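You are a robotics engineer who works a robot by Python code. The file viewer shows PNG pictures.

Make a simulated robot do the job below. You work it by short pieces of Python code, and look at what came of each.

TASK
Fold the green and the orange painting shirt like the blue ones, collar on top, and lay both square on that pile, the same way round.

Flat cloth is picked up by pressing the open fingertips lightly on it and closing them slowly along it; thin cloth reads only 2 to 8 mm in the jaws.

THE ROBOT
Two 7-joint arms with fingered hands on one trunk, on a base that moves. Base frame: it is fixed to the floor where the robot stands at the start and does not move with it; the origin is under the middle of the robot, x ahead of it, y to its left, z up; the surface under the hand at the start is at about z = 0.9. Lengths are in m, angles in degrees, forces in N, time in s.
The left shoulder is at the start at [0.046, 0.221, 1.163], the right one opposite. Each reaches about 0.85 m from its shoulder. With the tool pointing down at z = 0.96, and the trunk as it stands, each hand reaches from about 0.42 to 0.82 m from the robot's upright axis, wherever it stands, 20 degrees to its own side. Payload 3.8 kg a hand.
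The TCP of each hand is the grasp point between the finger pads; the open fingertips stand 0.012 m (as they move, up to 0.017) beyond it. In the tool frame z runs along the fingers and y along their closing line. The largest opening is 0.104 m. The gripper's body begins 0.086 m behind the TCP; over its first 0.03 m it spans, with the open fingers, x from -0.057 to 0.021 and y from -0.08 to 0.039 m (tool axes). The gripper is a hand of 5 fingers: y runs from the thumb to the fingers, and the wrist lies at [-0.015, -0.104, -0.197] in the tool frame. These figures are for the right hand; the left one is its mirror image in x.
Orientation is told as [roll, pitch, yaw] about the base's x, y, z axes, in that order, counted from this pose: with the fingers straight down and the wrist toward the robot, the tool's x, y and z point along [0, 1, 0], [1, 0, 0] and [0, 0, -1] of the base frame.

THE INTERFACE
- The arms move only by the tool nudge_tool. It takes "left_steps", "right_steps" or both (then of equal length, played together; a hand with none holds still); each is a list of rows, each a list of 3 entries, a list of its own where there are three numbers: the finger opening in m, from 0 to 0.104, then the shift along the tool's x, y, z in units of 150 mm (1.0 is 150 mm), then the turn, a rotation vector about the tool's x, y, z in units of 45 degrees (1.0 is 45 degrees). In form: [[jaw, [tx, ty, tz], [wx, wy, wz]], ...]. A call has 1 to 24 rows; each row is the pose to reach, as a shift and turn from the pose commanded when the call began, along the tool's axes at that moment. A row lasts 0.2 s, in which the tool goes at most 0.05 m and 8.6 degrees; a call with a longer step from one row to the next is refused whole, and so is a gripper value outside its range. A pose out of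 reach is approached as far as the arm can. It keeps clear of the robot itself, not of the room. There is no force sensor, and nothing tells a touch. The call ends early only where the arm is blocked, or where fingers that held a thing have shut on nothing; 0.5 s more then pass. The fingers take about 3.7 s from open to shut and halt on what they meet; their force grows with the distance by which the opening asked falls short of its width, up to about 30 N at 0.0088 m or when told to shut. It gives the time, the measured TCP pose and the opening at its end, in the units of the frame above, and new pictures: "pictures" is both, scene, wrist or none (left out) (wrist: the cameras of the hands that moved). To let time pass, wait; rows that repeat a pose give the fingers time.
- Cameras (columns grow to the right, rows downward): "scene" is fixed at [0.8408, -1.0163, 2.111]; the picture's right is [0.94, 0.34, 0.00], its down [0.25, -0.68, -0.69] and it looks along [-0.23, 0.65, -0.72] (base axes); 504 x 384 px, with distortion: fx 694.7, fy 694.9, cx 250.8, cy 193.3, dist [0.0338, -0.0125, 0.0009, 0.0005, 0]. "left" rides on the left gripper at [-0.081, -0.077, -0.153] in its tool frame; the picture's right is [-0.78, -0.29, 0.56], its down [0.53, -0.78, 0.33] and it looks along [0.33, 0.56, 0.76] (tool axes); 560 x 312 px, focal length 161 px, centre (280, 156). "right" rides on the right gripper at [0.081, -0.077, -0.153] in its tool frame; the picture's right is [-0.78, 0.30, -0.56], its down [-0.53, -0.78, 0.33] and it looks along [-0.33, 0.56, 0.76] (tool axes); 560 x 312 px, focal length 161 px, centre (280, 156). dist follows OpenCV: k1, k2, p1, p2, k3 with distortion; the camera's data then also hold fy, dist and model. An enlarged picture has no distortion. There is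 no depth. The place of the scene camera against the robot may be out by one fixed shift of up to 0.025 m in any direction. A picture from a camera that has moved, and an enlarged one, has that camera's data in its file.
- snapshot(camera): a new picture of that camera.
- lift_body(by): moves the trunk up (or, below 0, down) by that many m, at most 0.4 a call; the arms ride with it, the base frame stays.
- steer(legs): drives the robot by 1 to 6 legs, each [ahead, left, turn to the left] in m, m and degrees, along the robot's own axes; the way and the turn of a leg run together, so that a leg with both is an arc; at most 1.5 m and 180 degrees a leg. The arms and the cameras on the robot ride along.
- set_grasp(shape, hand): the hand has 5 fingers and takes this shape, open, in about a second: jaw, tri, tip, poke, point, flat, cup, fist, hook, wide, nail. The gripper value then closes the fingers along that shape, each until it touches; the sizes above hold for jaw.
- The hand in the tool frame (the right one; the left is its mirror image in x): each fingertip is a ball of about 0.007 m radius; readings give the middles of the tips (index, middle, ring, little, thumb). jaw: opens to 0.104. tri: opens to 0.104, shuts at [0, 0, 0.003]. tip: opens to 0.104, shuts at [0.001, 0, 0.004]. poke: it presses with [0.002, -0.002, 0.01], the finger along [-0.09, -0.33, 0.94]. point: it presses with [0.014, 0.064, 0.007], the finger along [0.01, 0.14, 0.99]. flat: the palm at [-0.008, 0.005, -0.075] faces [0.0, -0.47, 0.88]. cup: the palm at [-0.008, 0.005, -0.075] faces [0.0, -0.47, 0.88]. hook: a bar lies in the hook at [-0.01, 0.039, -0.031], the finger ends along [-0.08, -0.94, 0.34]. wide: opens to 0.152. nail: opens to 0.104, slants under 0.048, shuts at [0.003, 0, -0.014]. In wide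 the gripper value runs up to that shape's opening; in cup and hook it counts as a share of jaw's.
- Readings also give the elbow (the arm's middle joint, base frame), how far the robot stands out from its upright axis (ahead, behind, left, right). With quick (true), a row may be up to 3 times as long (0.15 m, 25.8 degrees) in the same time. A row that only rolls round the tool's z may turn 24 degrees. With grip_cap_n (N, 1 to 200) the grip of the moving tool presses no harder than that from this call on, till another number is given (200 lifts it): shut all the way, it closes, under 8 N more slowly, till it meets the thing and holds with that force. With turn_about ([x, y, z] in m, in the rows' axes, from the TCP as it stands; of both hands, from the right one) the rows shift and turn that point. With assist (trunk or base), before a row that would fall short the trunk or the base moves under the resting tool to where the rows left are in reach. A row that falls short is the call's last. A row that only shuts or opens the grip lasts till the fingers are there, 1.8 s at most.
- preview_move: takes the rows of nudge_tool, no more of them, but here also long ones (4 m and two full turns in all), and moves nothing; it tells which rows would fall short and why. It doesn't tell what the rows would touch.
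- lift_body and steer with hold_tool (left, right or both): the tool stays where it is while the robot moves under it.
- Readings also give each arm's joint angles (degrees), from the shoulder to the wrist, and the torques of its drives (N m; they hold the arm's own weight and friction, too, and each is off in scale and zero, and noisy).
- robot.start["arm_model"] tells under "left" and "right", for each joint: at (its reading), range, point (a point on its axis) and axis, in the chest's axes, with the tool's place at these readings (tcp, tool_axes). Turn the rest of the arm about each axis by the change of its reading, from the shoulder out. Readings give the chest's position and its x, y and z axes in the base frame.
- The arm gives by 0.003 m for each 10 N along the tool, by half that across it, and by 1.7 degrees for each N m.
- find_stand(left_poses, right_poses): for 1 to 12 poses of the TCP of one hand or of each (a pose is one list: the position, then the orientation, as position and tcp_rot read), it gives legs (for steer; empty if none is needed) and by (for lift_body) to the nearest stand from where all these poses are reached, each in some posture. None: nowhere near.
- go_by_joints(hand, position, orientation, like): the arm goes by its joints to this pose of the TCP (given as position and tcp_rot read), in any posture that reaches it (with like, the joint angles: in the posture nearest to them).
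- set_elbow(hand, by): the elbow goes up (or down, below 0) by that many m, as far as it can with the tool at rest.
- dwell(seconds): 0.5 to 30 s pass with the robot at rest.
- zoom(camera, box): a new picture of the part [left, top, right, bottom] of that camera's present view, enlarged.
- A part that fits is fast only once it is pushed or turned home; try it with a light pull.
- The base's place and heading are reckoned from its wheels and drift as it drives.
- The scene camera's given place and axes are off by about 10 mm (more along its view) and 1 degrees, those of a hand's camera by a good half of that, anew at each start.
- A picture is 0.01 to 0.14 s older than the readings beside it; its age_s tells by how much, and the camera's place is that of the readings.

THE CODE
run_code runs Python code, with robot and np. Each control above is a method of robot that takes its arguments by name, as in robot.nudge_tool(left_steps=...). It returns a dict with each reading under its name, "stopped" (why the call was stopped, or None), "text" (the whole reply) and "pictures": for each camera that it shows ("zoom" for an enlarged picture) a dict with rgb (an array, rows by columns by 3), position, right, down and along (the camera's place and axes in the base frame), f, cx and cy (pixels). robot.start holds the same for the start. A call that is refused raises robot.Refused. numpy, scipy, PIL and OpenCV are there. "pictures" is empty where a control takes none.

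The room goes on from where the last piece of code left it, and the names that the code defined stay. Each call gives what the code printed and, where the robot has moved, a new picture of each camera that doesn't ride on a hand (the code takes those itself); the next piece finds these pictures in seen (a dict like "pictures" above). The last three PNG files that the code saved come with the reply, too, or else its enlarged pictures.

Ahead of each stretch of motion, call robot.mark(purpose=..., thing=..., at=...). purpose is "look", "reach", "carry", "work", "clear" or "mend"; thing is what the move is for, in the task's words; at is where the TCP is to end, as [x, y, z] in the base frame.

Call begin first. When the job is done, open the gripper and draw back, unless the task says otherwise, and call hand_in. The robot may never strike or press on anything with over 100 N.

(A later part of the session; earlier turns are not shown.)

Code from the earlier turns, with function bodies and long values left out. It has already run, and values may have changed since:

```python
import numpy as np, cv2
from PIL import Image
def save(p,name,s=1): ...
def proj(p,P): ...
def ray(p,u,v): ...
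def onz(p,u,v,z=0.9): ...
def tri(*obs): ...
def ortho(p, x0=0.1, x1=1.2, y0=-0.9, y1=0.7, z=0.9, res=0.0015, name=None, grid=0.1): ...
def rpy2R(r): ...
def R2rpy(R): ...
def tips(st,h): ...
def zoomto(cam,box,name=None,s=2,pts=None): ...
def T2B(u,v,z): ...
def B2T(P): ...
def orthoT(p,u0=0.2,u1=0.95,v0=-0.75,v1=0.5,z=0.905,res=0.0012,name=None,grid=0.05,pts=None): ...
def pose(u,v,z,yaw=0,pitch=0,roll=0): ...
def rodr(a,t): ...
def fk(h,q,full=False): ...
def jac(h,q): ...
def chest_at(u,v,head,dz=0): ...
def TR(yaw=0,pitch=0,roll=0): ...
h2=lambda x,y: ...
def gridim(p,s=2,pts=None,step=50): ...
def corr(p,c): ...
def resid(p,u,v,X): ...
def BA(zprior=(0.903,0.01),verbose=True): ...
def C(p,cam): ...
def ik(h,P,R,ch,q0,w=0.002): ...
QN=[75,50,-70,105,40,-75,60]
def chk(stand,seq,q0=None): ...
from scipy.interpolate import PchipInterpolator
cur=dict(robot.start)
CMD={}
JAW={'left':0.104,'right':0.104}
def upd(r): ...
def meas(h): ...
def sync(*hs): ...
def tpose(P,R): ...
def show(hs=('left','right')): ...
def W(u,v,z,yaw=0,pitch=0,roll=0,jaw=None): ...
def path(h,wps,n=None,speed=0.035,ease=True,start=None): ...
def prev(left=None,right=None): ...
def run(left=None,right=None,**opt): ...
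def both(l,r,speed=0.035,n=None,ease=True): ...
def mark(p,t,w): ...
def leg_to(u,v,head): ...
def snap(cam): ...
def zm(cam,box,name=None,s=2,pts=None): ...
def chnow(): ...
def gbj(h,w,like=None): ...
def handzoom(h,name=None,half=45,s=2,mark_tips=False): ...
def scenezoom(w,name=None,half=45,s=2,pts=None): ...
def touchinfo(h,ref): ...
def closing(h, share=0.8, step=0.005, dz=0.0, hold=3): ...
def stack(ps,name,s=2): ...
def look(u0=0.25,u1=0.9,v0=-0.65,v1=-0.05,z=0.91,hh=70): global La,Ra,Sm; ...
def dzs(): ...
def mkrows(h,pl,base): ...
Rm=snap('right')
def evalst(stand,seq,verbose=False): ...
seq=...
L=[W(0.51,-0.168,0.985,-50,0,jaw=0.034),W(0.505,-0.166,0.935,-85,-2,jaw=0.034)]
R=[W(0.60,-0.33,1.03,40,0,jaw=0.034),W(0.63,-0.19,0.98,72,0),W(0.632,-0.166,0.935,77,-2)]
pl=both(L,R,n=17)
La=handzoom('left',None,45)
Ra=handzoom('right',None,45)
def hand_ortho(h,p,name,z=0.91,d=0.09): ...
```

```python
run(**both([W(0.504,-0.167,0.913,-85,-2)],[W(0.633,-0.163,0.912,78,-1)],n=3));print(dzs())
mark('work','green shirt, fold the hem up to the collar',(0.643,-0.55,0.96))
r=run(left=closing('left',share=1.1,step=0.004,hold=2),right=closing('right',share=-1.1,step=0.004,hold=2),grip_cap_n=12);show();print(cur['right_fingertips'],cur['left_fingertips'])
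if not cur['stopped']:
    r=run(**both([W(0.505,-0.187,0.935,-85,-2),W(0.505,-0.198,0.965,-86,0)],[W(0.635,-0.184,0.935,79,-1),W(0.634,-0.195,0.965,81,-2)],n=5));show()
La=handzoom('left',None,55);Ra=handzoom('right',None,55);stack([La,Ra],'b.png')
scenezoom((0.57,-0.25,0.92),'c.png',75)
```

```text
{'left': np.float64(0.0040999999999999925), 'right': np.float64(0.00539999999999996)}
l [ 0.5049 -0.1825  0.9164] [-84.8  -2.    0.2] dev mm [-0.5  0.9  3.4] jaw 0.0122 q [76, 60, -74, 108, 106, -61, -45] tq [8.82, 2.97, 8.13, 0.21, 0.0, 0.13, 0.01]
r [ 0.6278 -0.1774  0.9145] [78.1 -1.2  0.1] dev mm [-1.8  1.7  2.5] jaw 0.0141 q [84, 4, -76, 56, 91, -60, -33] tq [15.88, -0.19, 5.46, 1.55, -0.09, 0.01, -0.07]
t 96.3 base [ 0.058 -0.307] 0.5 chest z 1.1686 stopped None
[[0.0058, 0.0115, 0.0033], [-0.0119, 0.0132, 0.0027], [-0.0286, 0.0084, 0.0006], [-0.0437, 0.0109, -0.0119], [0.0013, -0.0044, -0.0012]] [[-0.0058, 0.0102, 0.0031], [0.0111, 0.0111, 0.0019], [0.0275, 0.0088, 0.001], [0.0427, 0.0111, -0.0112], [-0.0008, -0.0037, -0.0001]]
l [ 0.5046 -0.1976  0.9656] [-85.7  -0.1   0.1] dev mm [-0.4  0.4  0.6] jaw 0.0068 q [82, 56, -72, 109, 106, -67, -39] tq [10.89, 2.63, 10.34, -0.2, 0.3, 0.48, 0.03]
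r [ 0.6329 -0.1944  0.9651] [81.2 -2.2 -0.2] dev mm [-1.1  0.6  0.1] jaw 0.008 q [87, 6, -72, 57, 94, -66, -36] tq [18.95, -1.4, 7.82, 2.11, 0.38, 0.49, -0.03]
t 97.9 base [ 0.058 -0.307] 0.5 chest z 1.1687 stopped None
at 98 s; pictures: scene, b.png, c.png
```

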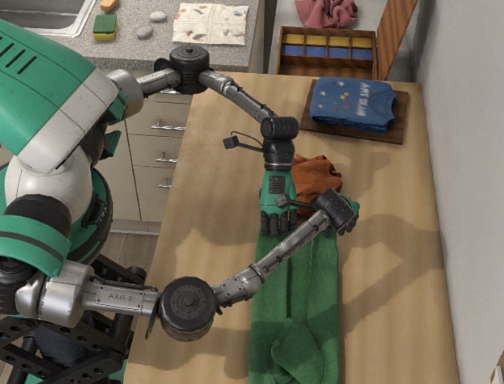

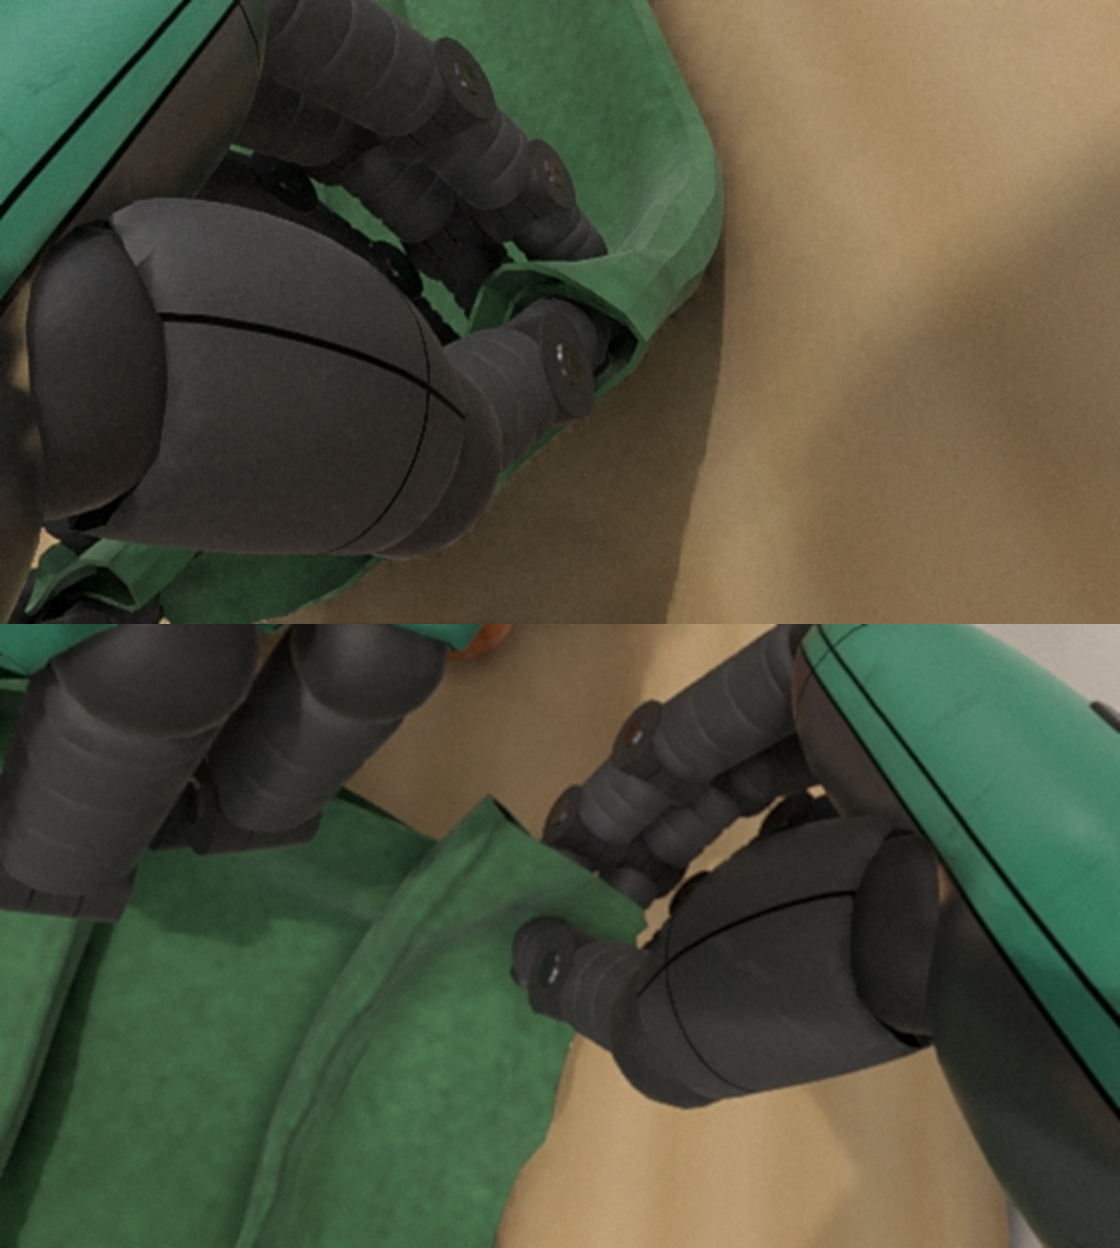

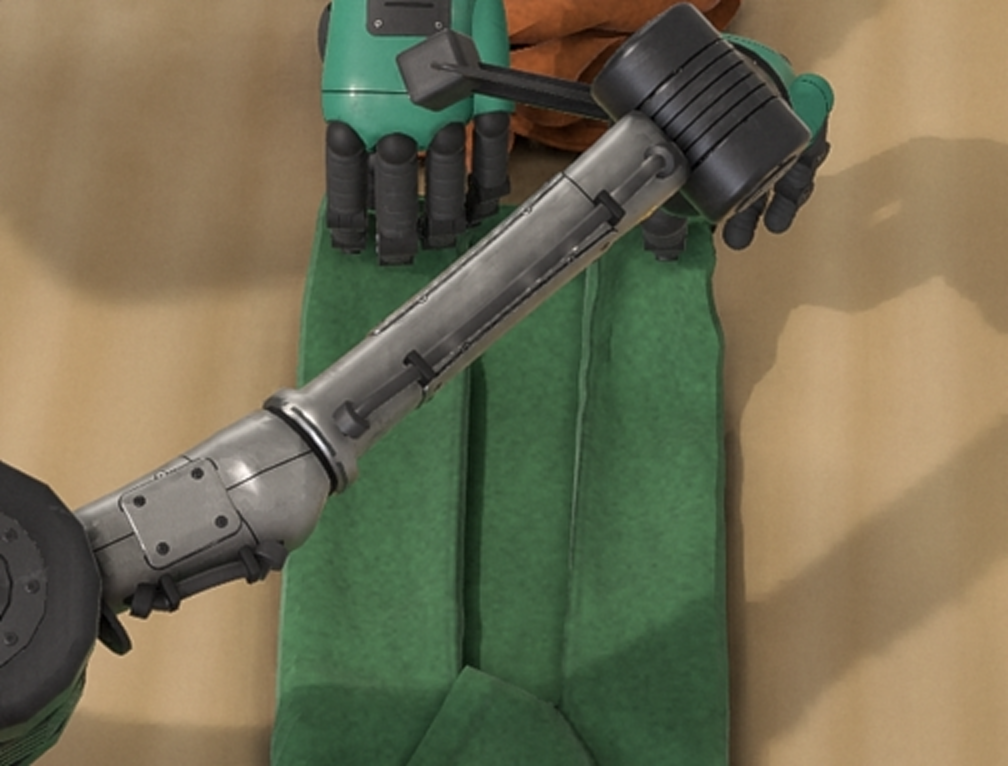

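```python
L=[W(0.507,-0.27,1.05,-87,2),W(0.511,-0.38,1.085,-88,5),W(0.515,-0.48,1.05,-88,8),W(0.517,-0.545,0.975,-86,10)]
R=[W(0.636,-0.268,1.05,85,-6),W(0.64,-0.378,1.085,90,-12),W(0.644,-0.478,1.05,93,-17),W(0.646,-0.543,0.975,95,-20)]
pl=both(L,R,n=20);r=prev(**pl)
if r['text'].startswith('every row'):
    r=run(**pl);show()
    Sm=zm('scene',[200,260,400,384],'c.png');orthoT(Sm,u0=0.42,u1=0.74,v0=-0.6,v1=-0.25,z=0.915,res=0.0005,name='a.png')
    La=handzoom('left',None,90);Ra=handzoom('right',None,90);stack([La,Ra],'b.png')
```

```text
every row is in reach
left fingertips at the last pose, as now bent (base frame): [[0.632, -0.412, 0.97], [0.648, -0.406, 0.97], [0.664, -0.398, 0.974], [0.678, -0.397, 0.985], [0.633, -0.398, 0.975]]
right fingertips at the last pose, as now bent (base frame): [[0.75, -0.358, 0.975], [0.766, -0.353, 0.976], [0.784, -0.353, 0.977], [0.799, -0.35, 0.989], [0.76, -0.372, 0.972]]
l [ 0.5178 -0.5443  0.9748] [-86.   10.2  -0.1] dev mm [ 0.8  0.7 -0.2] jaw 0.0068 q [99, -13, -88, 56, 99, -67, -19] tq [14.31, 2.1, 9.1, -0.81, 0.01, 0.52, 0.08]
r [ 0.6468 -0.5425  0.9746] [ 95.3 -19.7  -0.1] dev mm [ 0.8  0.5 -0.4] jaw 0.0053 q [79, 35, -52, 41, 117, -98, -88] tq [17.53, 2.81, 5.76, 3.29, 0.92, 0.04, 0.02]
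t 102.6 base [ 0.058 -0.307] 0.5 chest z 1.1698 stopped None
at 105 s; pictures: scene, c.png, a.png, b.png
```

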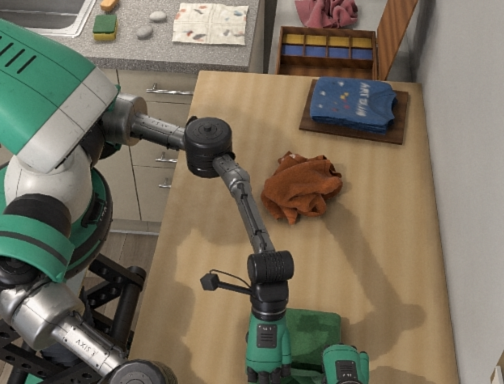

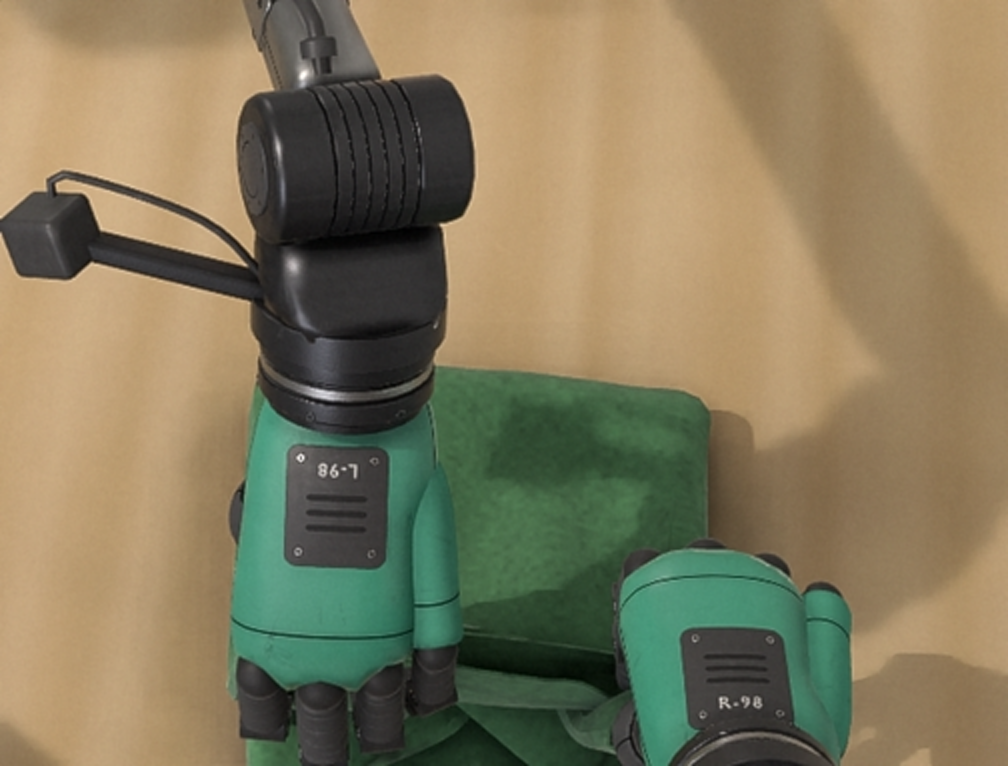

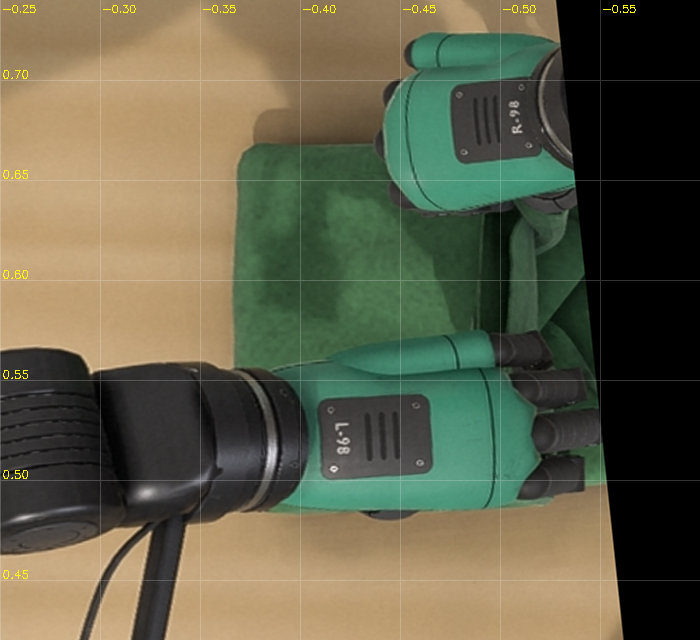

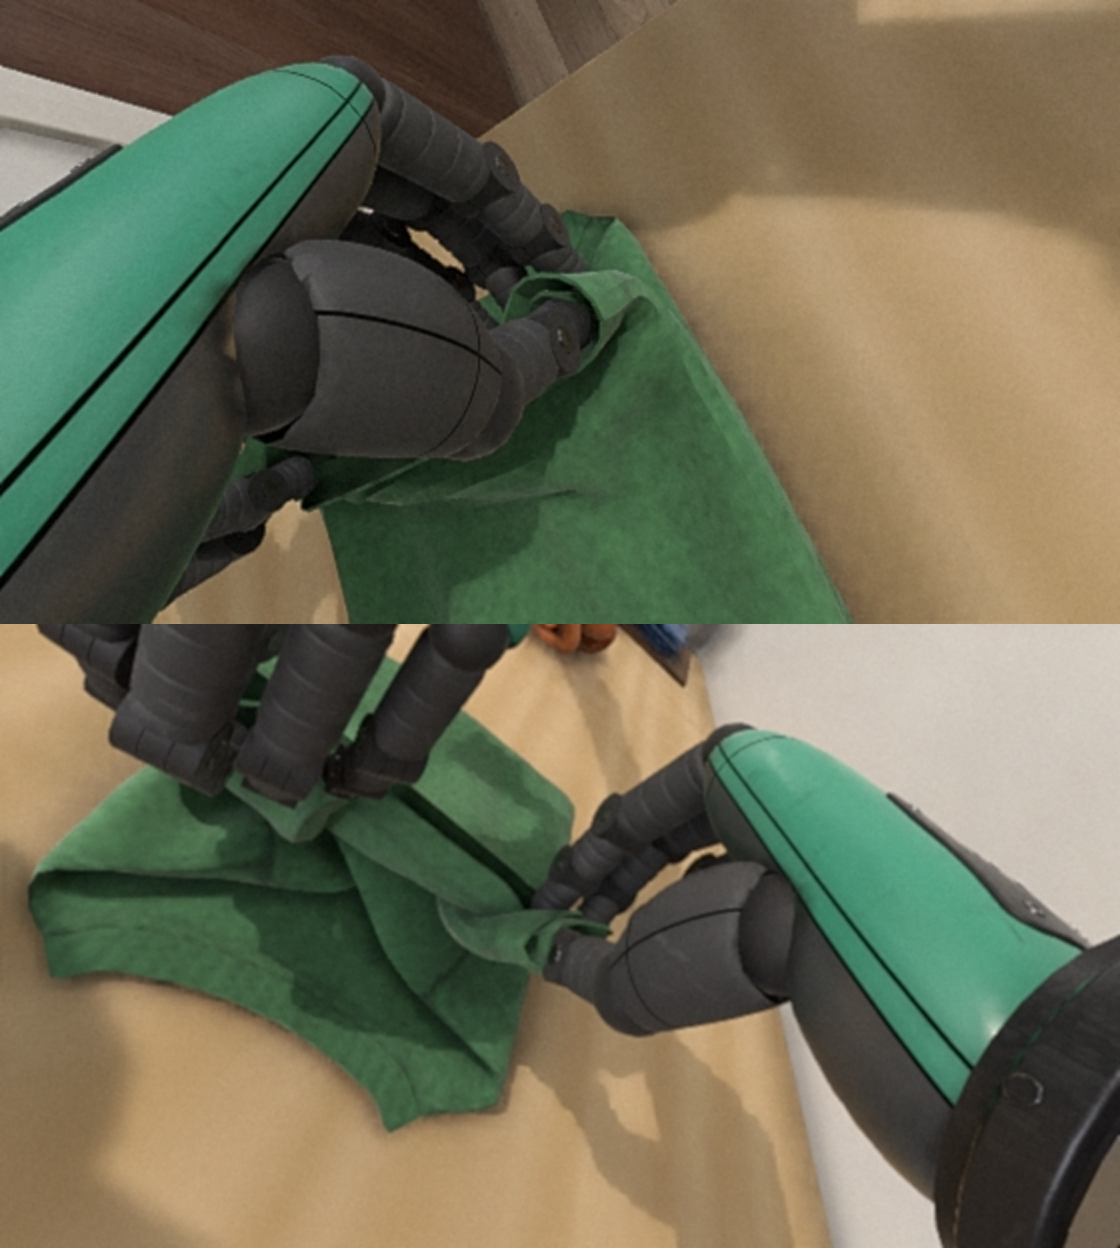

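```python
L=[W(0.518,-0.562,0.955,-84,8),W(0.519,-0.572,0.94,-83,6)]
R=[W(0.647,-0.561,0.955,94,-20),W(0.648,-0.571,0.942,93,-20)]
pl=both(L,R,n=5);r=prev(**pl)
if r['text'].startswith('every row'):
    r=run(**pl);show()
    Sm=zm('scene',[200,260,400,384],'c.png');orthoT(Sm,u0=0.42,u1=0.74,v0=-0.6,v1=-0.25,z=0.925,res=0.0005,name='a.png')
    La=handzoom('left',None,90);Ra=handzoom('right',None,90);stack([La,Ra],'b.png')
```

```text
every row is in reach
left fingertips at the last pose, as now bent (base frame): [[0.642, -0.438, 0.936], [0.657, -0.431, 0.936], [0.672, -0.422, 0.939], [0.686, -0.42, 0.951], [0.641, -0.423, 0.939]]
right fingertips at the last pose, as now bent (base frame): [[0.76, -0.386, 0.942], [0.776, -0.381, 0.942], [0.794, -0.382, 0.943], [0.809, -0.38, 0.956], [0.769, -0.399, 0.939]]
l [ 0.52   -0.5719  0.9395] [-82.9   6.2   0. ] dev mm [ 1.   0.1 -0.5] jaw 0.0068 q [94, -16, -89, 53, 96, -60, -17] tq [13.72, 1.22, 8.98, -0.39, 0.0, 0.56, 0.09]
r [ 0.649  -0.5702  0.9419] [ 93.5 -20.1  -0. ] dev mm [ 1.   0.8 -0.1] jaw 0.0053 q [78, 34, -52, 34, 116, -98, -94] tq [18.58, 2.17, 4.88, 3.41, 0.96, -0.18, -0.01]
t 107.0 base [ 0.058 -0.307] 0.5 chest z 1.1698 stopped None
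at 111 s; pictures: scene, c.png, a.png, b.png
```

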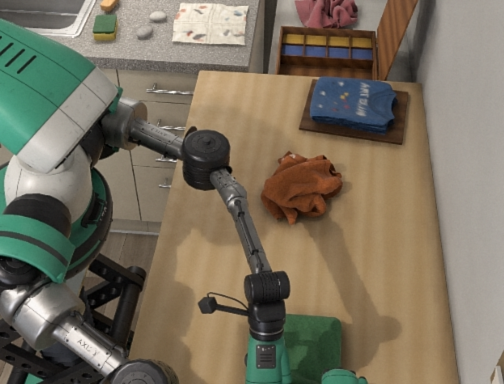

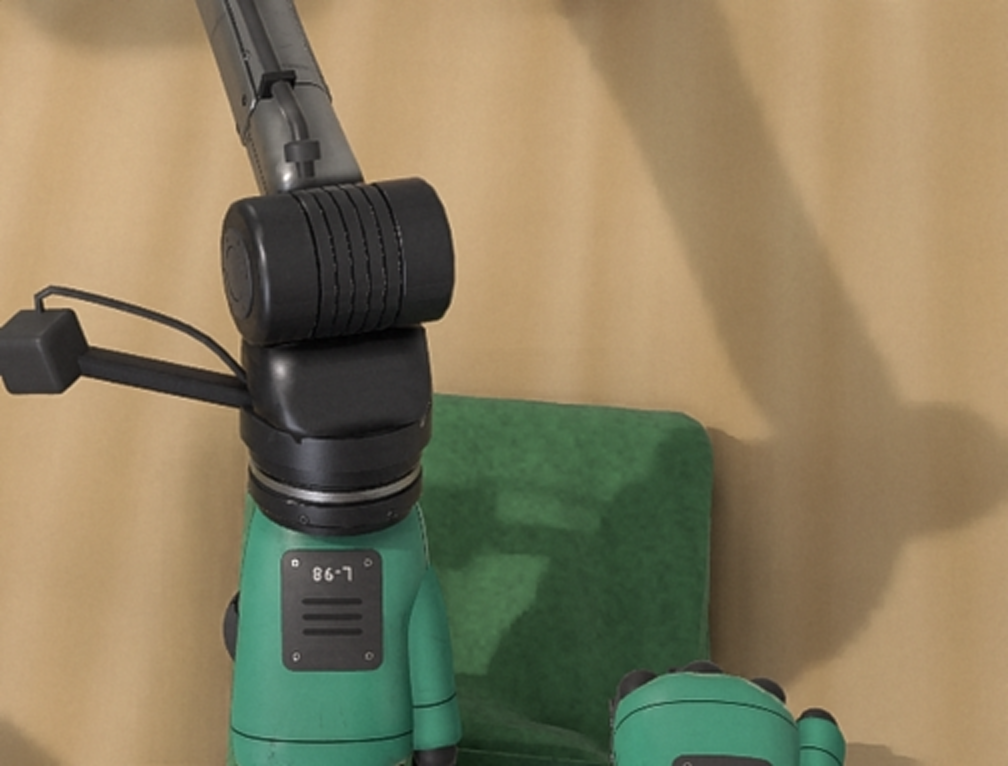

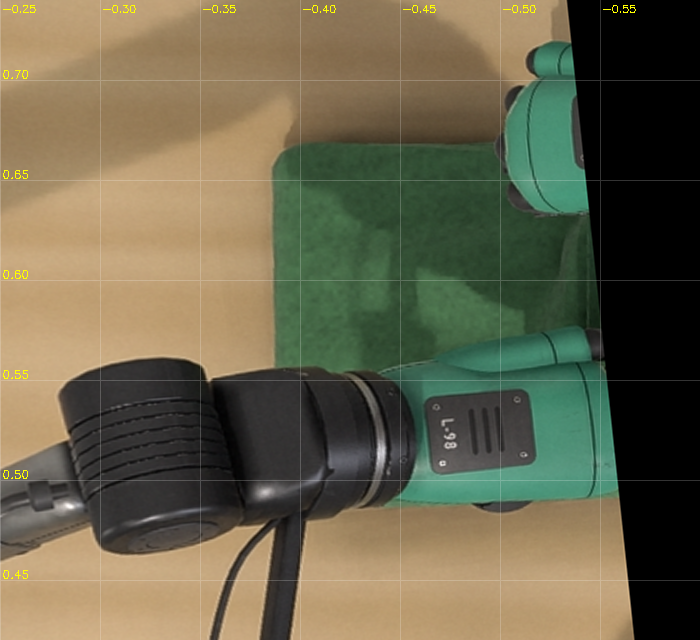

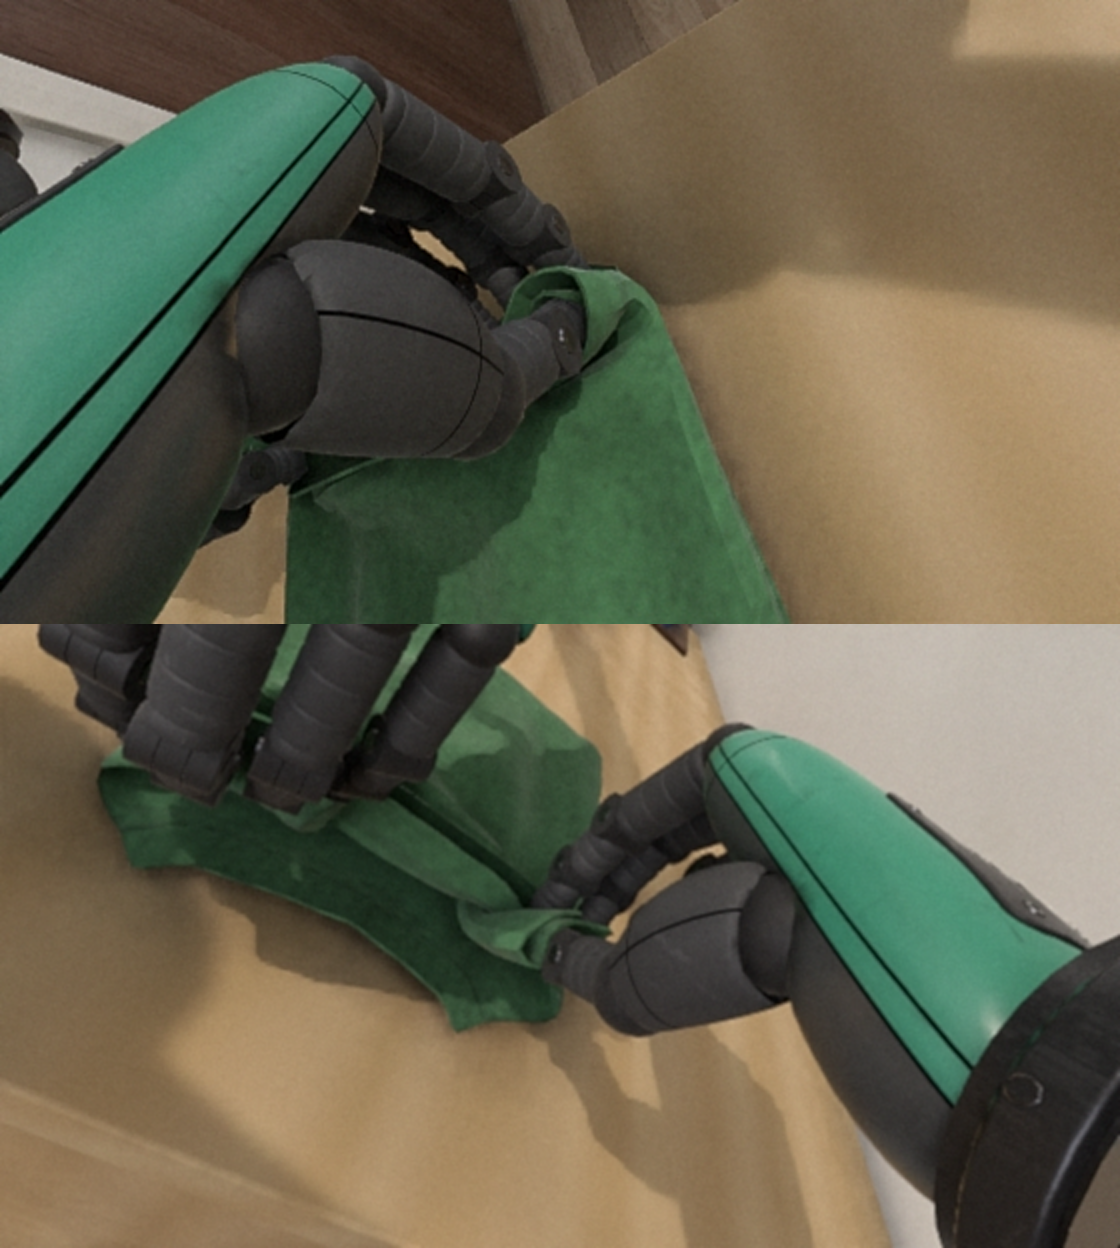

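```python
mark('clear','green shirt, hem',(0.648,-0.59,0.99))
L=[W(0.519,-0.575,0.94,-83,4,jaw=0.016),W(0.519,-0.58,0.94,-83,1,jaw=0.024),W(0.519,-0.587,0.941,-83,-2,jaw=0.03),W(0.519,-0.595,0.944,-83,-5),W(0.519,-0.603,0.952,-83,-8),W(0.519,-0.605,0.968,-83,-9),W(0.518,-0.598,0.99,-81,-9)]
R=[W(0.648,-0.574,0.942,93,-18,jaw=0.016),W(0.648,-0.579,0.942,93,-15,jaw=0.024),W(0.648,-0.586,0.943,93,-12,jaw=0.03),W(0.648,-0.594,0.946,93,-9),W(0.648,-0.602,0.954,93,-7),W(0.648,-0.604,0.97,93,-6),W(0.648,-0.597,0.992,93,-5)]
r=prev(left=L,right=R)
if r['text'].startswith('every row'):
    r=run(left=L,right=R);show()
    Sm=zm('scene',[200,260,400,384],'c.png')
    La=handzoom('left',None,90);Ra=handzoom('right',None,90);stack([La,Ra],'b.png')
```

```text
every row is in reach
left fingertips at the last pose, as now bent (base frame): [[0.648, -0.464, 0.988], [0.663, -0.456, 0.988], [0.677, -0.447, 0.991], [0.69, -0.441, 1.003], [0.647, -0.449, 0.988]]
right fingertips at the last pose, as now bent (base frame): [[0.766, -0.411, 0.989], [0.783, -0.406, 0.989], [0.801, -0.407, 0.992], [0.815, -0.402, 1.005], [0.776, -0.424, 0.991]]
l [ 0.5181 -0.5969  0.9899] [-81.1  -9.2  -0.2] dev mm [ 0.1  1.1 -0.1] jaw 0.03 q [94, -8, -86, 65, 94, -48, -12] tq [14.21, 1.22, 10.21, -0.41, -0.13, 0.71, 0.09]
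r [ 0.6482 -0.5958  0.992 ] [93.1 -5.1 -0.1] dev mm [0.2 1.2 0. ] jaw 0.0296 q [86, 39, -59, 44, 109, -99, -85] tq [18.2, 1.62, 6.43, 2.64, 0.78, -0.05, -0.03]
t 114.4 base [ 0.058 -0.307] 0.5 chest z 1.169 stopped None
at 114 s; pictures: scene, c.png, b.png
```

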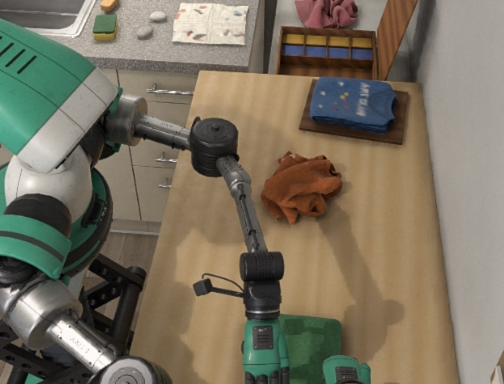

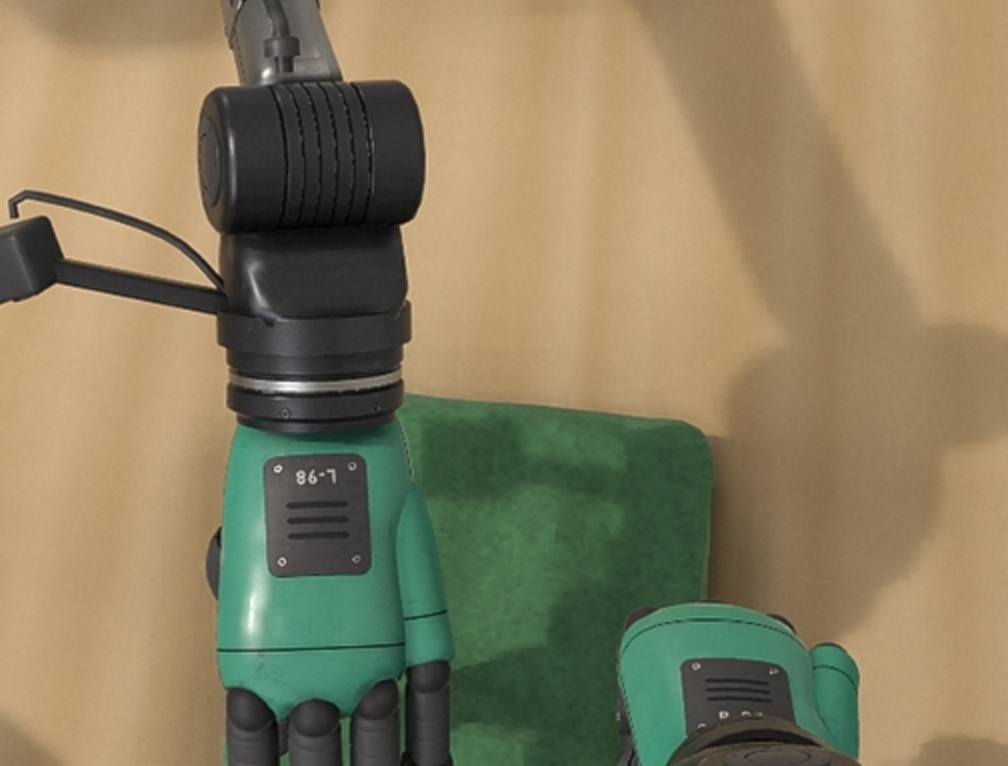

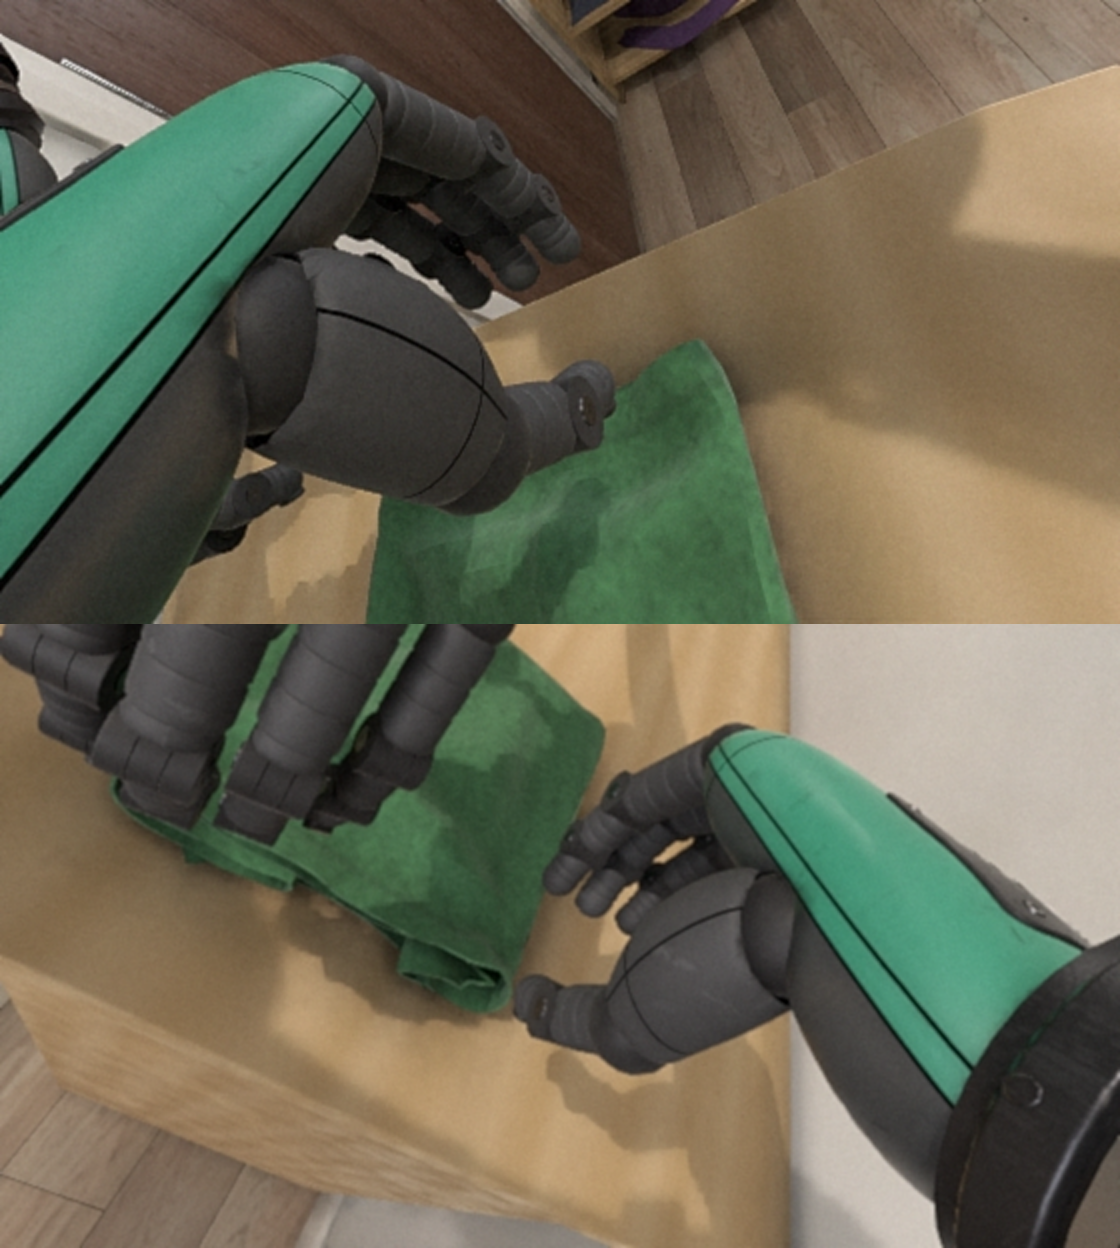

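```python
PHI=np.radians(-6);PF=np.array([np.cos(PHI),np.sin(PHI)]);PL=np.array([-np.sin(PHI),np.cos(PHI)]);P0=np.array([0.581,0.303])
def onpile(a,b): return tuple((P0+PF*a+PL*b).round(4))
seq={'left':[(*onpile(0.215,0.0635),1.2,-35,-15),(*onpile(0.13,0.0635),1.14,-35,-15),(*onpile(0.015,0.0635),0.98,-35,-25)],
'right':[(*onpile(0.215,-0.0635),1.2,15,-15),(*onpile(0.13,-0.0635),1.14,15,-15),(*onpile(0.015,-0.0635),0.98,15,-25)]}
for stand in [(0.05,0.04,15,0),(0.05,0.04,25,0),(0.05,0.04,25,0.1),(0.05,0.0,30,0.05)]:
    print(stand,evalst(stand,seq,True))
seq={'left':[(0.513,-0.395,0.915,55,0),(0.513,-0.41,1.05,52,0),(0.51,-0.39,1.2,40,0),(0.52,-0.3,1.22,5,-5),(0.56,-0.245,1.22,-35,-10)],
'right':[(0.64,-0.395,0.915,105,0),(0.64,-0.41,1.05,103,0),(0.635,-0.41,1.2,92,0),(0.61,-0.39,1.22,57,-5),(0.56,-0.372,1.22,20,-10)]}
for stand in [(0.058,-0.307,0.5,0),(0.058,-0.307,0.5,0.08)]: print(stand,evalst(stand,seq,True))
```

```text
l (np.float64(0.8015), np.float64(0.3437), 1.2, -35, -15) err 0.052 7.1 mar 8 j4 [109, 4, -48, 11, 85, -65, -46] elb [0.31, 0.34, 1.24]
  l (np.float64(0.7169), np.float64(0.3526), 1.14, -35, -15) err 0.000 0.0 mar 31 j4 [99, 17, -50, 34, 88, -71, -39] elb [0.3, 0.4, 1.19]
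  l (np.float64(0.6026), np.float64(0.3646), 0.98, -35, -25) err 0.000 0.0 mar 54 j4 [52, 47, -34, 90, 89, -52, -32] elb [0.15, 0.5, 1.03]
  r (np.float64(0.7882), np.float64(0.2174), 1.2, 15, -15) err 0.001 0.2 mar 10 j4 [114, -11, -71, 13, 56, -62, 26] elb [0.39, -0.01, 1.26]
  r (np.float64(0.7037), np.float64(0.2263), 1.14, 15, -15) err 0.000 0.0 mar 35 j2 [108, 12, -81, 68, 53, -75, 58] elb [0.44, -0.12, 1.22]
  r (np.float64(0.5893), np.float64(0.2383), 0.98, 15, -25) err 0.000 0.0 mar 29 j6 [84, 18, -85, 102, 17, -85, 84] elb [0.44, -0.15, 1.1]
(0.05, 0.04, 15, 0) [('left', np.float64(0.088), 9), ('right', np.float64(0.002), 11)]
  l (np.float64(0.8015), np.float64(0.3437), 1.2, -35, -15) err 0.078 10.3 mar 8 j4 [108, -6, -44, 11, 83, -61, -46] elb [0.27, 0.33, 1.24]
  l (np.float64(0.7169), np.float64(0.3526), 1.14, -35, -15) err 0.017 2.3 mar 9 j4 [105, -3, -44, 11, 85, -68, -50] elb [0.27, 0.35, 1.23]
  l (np.float64(0.6026), np.float64(0.3646), 0.98, -35, -25) err 0.000 0.0 mar 56 j2 [65, 33, -48, 78, 92, -52, -37] elb [0.14, 0.49, 1.04]
  r (np.float64(0.7882), np.float64(0.2174), 1.2, 15, -15) err 0.000 0.0 mar 39 j2 [108, 17, -68, 50, 48, -75, 40] elb [0.46, -0.07, 1.23]
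  r (np.float64(0.7037), np.float64(0.2263), 1.14, 15, -15) err 0.000 0.0 mar 35 j6 [109, 29, -83, 81, 52, -79, 63] elb [0.47, -0.13, 1.22]
  r (np.float64(0.5893), np.float64(0.2383), 0.98, 15, -25) err 0.000 0.0 mar 25 j6 [86, 32, -87, 111, 18, -90, 89] elb [0.47, -0.15, 1.11]
(0.05, 0.04, 25, 0) [('left', np.float64(0.13), 9), ('right', np.float64(0.0), 25)]
  l (np.float64(0.8015), np.float64(0.3437), 1.2, -35, -15) err 0.065 8.4 mar 8 j4 [102, -6, -60, 11, 100, -55, -51] elb [0.28, 0.33, 1.3]
  l (np.float64(0.7169), np.float64(0.3526), 1.14, -35, -15) err 0.008 1.0 mar 9 j4 [97, -3, -55, 11, 96, -62, -56] elb [0.28, 0.35, 1.28]
  l (np.float64(0.6026), np.float64(0.3646), 0.98, -35, -25) err 0.000 0.0 mar 51 j2 [55, 29, -44, 72, 91, -48, -50] elb [0.14, 0.46, 1.1]
  r (np.float64(0.7882), np.float64(0.2174), 1.2, 15, -15) err 0.000 0.0 mar 44 j6 [98, 24, -73, 62, 44, -70, 49] elb [0.48, -0.11, 1.28]
  r (np.float64(0.7037), np.float64(0.2263), 1.14, 15, -15) err 0.000 0.0 mar 38 j6 [95, 31, -81, 87, 40, -76, 68] elb [0.48, -0.14, 1.26]
  r (np.float64(0.5893), np.float64(0.2383), 0.98, 15, -25) err 0.000 0.0 mar 31 j6 [49, 25, -63, 105, -11, -83, 73] elb [0.4, -0.15, 1.07]
(0.05, 0.04, 25, 0.1) [('left', np.float64(0.107), 9), ('right', np.float64(0.0), 32)]
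  l (np.float64(0.8015), np.float64(0.3437), 1.2, -35, -15) err 0.091 11.8 mar 8 j4 [104, -8, -51, 11, 92, -57, -52] elb [0.25, 0.3, 1.27]
  l (np.float64(0.7169), np.float64(0.3526), 1.14, -35, -15) err 0.033 4.4 mar 9 j4 [101, -5, -50, 11, 93, -64, -56] elb [0.25, 0.32, 1.25]
  l (np.float64(0.6026), np.float64(0.3646), 0.98, -35, -25) err 0.000 0.0 mar 47 j2 [66, 24, -49, 62, 98, -53, -54] elb [0.14, 0.42, 1.09]
  r (np.float64(0.7882), np.float64(0.2174), 1.2, 15, -15) err 0.000 0.0 mar 38 j6 [100, 21, -65, 56, 40, -76, 45] elb [0.48, -0.1, 1.24]
  r (np.float64(0.7037), np.float64(0.2263), 1.14, 15, -15) err 0.000 0.0 mar 35 j6 [103, 31, -83, 83, 46, -80, 68] elb [0.49, -0.14, 1.24]
  r (np.float64(0.5893), np.float64(0.2383), 0.98, 15, -25) err 0.000 0.0 mar 24 j6 [62, 27, -68, 106, -1, -91, 77] elb [0.45, -0.15, 1.06]
(0.05, 0.0, 30, 0.05) [('left', np.float64(0.15), 9), ('right', np.float64(0.0), 24)]
  l (0.513, -0.395, 0.915, 55, 0) err 0.000 0.0 mar 12 j2 [108, -10, -109, 79, 81, -101, 141] elb [0.38, -0.16, 1.21]
  l (0.513, -0.41, 1.05, 52, 0) err 0.000 0.0 mar 11 j2 [128, -12, -107, 75, 98, -102, 130] elb [0.35, -0.17, 1.3]
  l (0.51, -0.39, 1.2, 40, 0) err 0.000 0.0 mar 9 j6 [143, -5, -101, 73, 103, -105, 108] elb [0.31, -0.14, 1.37]
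  l (0.52, -0.3, 1.22, 5, -5) err 0.000 0.0 mar 22 j6 [137, 25, -90, 102, 87, -93, 80] elb [0.31, 0.02, 1.34]
  l (0.56, -0.245, 1.22, -35, -10) err 0.000 0.0 mar 39 j6 [115, 44, -71, 104, 88, -75, 29] elb [0.32, 0.1, 1.24]
  r (0.64, -0.395, 0.915, 105, 0) err 0.000 0.0 mar 29 j6 [82, 24, -68, 54, 106, -86, -78] elb [0.38, -0.62, 1.1]
  r (0.64, -0.41, 1.05, 103, 0) err 0.000 0.0 mar 21 j6 [97, 26, -72, 54, 115, -93, -70] elb [0.38, -0.63, 1.17]
  r (0.635, -0.41, 1.2, 92, 0) err 0.000 0.0 mar 15 j6 [113, 22, -72, 45, 118, -100, -56] elb [0.37, -0.61, 1.25]
  r (0.61, -0.39, 1.22, 57, -5) err 0.000 0.0 mar 34 j6 [110, 38, -67, 80, 103, -80, -9] elb [0.35, -0.68, 1.23]
  r (0.56, -0.372, 1.22, 20, -10) err 0.000 0.0 mar 34 j6 [120, 44, -76, 107, 81, -81, 47] elb [0.32, -0.71, 1.26]
(0.058, -0.307, 0.5, 0) [('left', np.float64(0.0), 10), ('right', np.float64(0.0), 15)]
  l (0.513, -0.395, 0.915, 55, 0) err 0.000 0.0 mar 12 j6 [91, -10, -106, 74, 65, -102, 141] elb [0.38, -0.16, 1.21]
  l (0.513, -0.41, 1.05, 52, 0) err 0.000 0.0 mar 11 j2 [116, -12, -108, 78, 88, -101, 136] elb [0.37, -0.17, 1.33]
  l (0.51, -0.39, 1.2, 40, 0) err 0.000 0.0 mar 14 j6 [136, -3, -103, 83, 99, -100, 117] elb [0.33, -0.13, 1.42]
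  l (0.52, -0.3, 1.22, 5, -5) err 0.000 0.0 mar 26 j6 [130, 28, -94, 112, 79, -89, 88] elb [0.33, 0.03, 1.39]
  l (0.56, -0.245, 1.22, -35, -10) err 0.000 0.0 mar 30 j4 [105, 49, -73, 113, 80, -69, 32] elb [0.31, 0.12, 1.28]
  r (0.64, -0.395, 0.915, 105, 0) err 0.000 0.0 mar 32 j6 [74, 20, -65, 47, 100, -82, -85] elb [0.37, -0.6, 1.14]
  r (0.64, -0.41, 1.05, 103, 0) err 0.000 0.0 mar 27 j6 [88, 27, -70, 57, 110, -88, -73] elb [0.38, -0.63, 1.21]
  r (0.635, -0.41, 1.2, 92, 0) err 0.000 0.0 mar 23 j6 [103, 29, -71, 59, 115, -92, -55] elb [0.37, -0.64, 1.28]
  r (0.61, -0.39, 1.22, 57, -5) err 0.000 0.0 mar 41 j6 [100, 43, -67, 90, 98, -74, -8] elb [0.34, -0.7, 1.27]
  r (0.56, -0.372, 1.22, 20, -10) err 0.000 0.0 mar 27 j4 [110, 48, -78, 117, 72, -76, 52] elb [0.32, -0.72, 1.3]
(0.058, -0.307, 0.5, 0.08) [('left', np.float64(0.0), 11), ('right', np.float64(0.0), 23)]
at 114 s; pictures: none, as the robot has not moved
```

```python
sync()
L=[W(0.505,-0.50,1.02,-45,-5,0,jaw=0.04),W(0.505,-0.41,1.02,10,0,-3,jaw=0.044),W(0.522,-0.396,0.975,48,0,-5),W(0.524,-0.395,0.95,55,0,-5)]
R=[W(0.665,-0.56,1.02,98,-3,2,jaw=0.036),W(0.665,-0.47,1.02,106,0,4,jaw=0.04),W(0.642,-0.398,0.975,112,0,5),W(0.637,-0.392,0.95,112,0,5)]
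def both_t(L,R,n,ts=None,ease=True):
    # both hands pass their i-th waypoints at the same time
    out={}
    Ks={}
    for h,wps in(('left',L),('right',R)):
        K=[list(tpose(*CMD[h]))+[JAW[h]]]
        for w in wps:
            w=list(w)
            if w[6] is None:w[6]=K[-1][6]
            for i in(3,4,5): w[i]=K[-1][i]+(w[i]-K[-1][i]+180)%360-180
            K.append(w)
        Ks[h]=np.array(K,float)
    d=np.max([np.maximum(np.linalg.norm(np.diff(K[:,:3],axis=0),axis=1),np.linalg.norm(np.diff(K[:,3:6],axis=0),axis=1)*0.0058) for K in Ks.values()],axis=0)+1e-5
    s=np.r_[0,np.cumsum(d)];t=np.arange(1,n+1)/n
    if ease:t=0.6*t+0.4*(3*t*t-2*t**3)
    return {h:[list(x) for x in PchipInterpolator(s,K)(t*s[-1])] for h,K in Ks.items()}
pl=both_t(L,R,23);r=prev(**pl)
if r['text'].startswith('every row'):
    mark('reach','green shirt, closed fold',(0.637,-0.392,0.95))
    r=run(**pl);show()
    La=handzoom('left',None,60);Ra=handzoom('right',None,60);stack([La,Ra],'b.png')
    Image.fromarray(np.hstack([hand_ortho('left',La,None,0.922)[:598,:598],hand_ortho('right',Ra,None,0.922)[:598,:598]])).save('a.png')
    scenezoom((0.57,-0.36,0.97),'c.png',70)
```

```text
every row is in reach
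left fingertips at the last pose, as now bent (base frame): [[0.618, -0.237, 0.948], [0.602, -0.231, 0.946], [0.587, -0.224, 0.949], [0.572, -0.217, 0.959], [0.597, -0.277, 0.948]]
right fingertips at the last pose, as now bent (base frame): [[0.696, -0.211, 0.946], [0.709, -0.201, 0.946], [0.723, -0.19, 0.947], [0.734, -0.18, 0.958], [0.727, -0.243, 0.947]]
l [ 0.5237 -0.3955  0.9503] [55.1 -0.4 -4.9] dev mm [-0.3 -0.5  0.3] jaw 0.0433 q [102, -4, -98, 83, 70, -109, 141] tq [12.51, 1.98, 9.4, -2.2, -0.63, -0.79, 0.06]
r [ 0.6376 -0.3931  0.949 ] [ 1.123e+02 -1.000e-01  4.900e+00] dev mm [ 0.6 -1.1 -1. ] jaw 0.0388 q [87, 13, -64, 37, 102, -99, -85] tq [19.3, 0.31, 5.54, 3.01, 0.77, -0.11, 0.01]
t 119.4 base [ 0.058 -0.307] 0.5 chest z 1.1688 stopped None
at 119 s; pictures: scene, b.png, a.png, c.png
```

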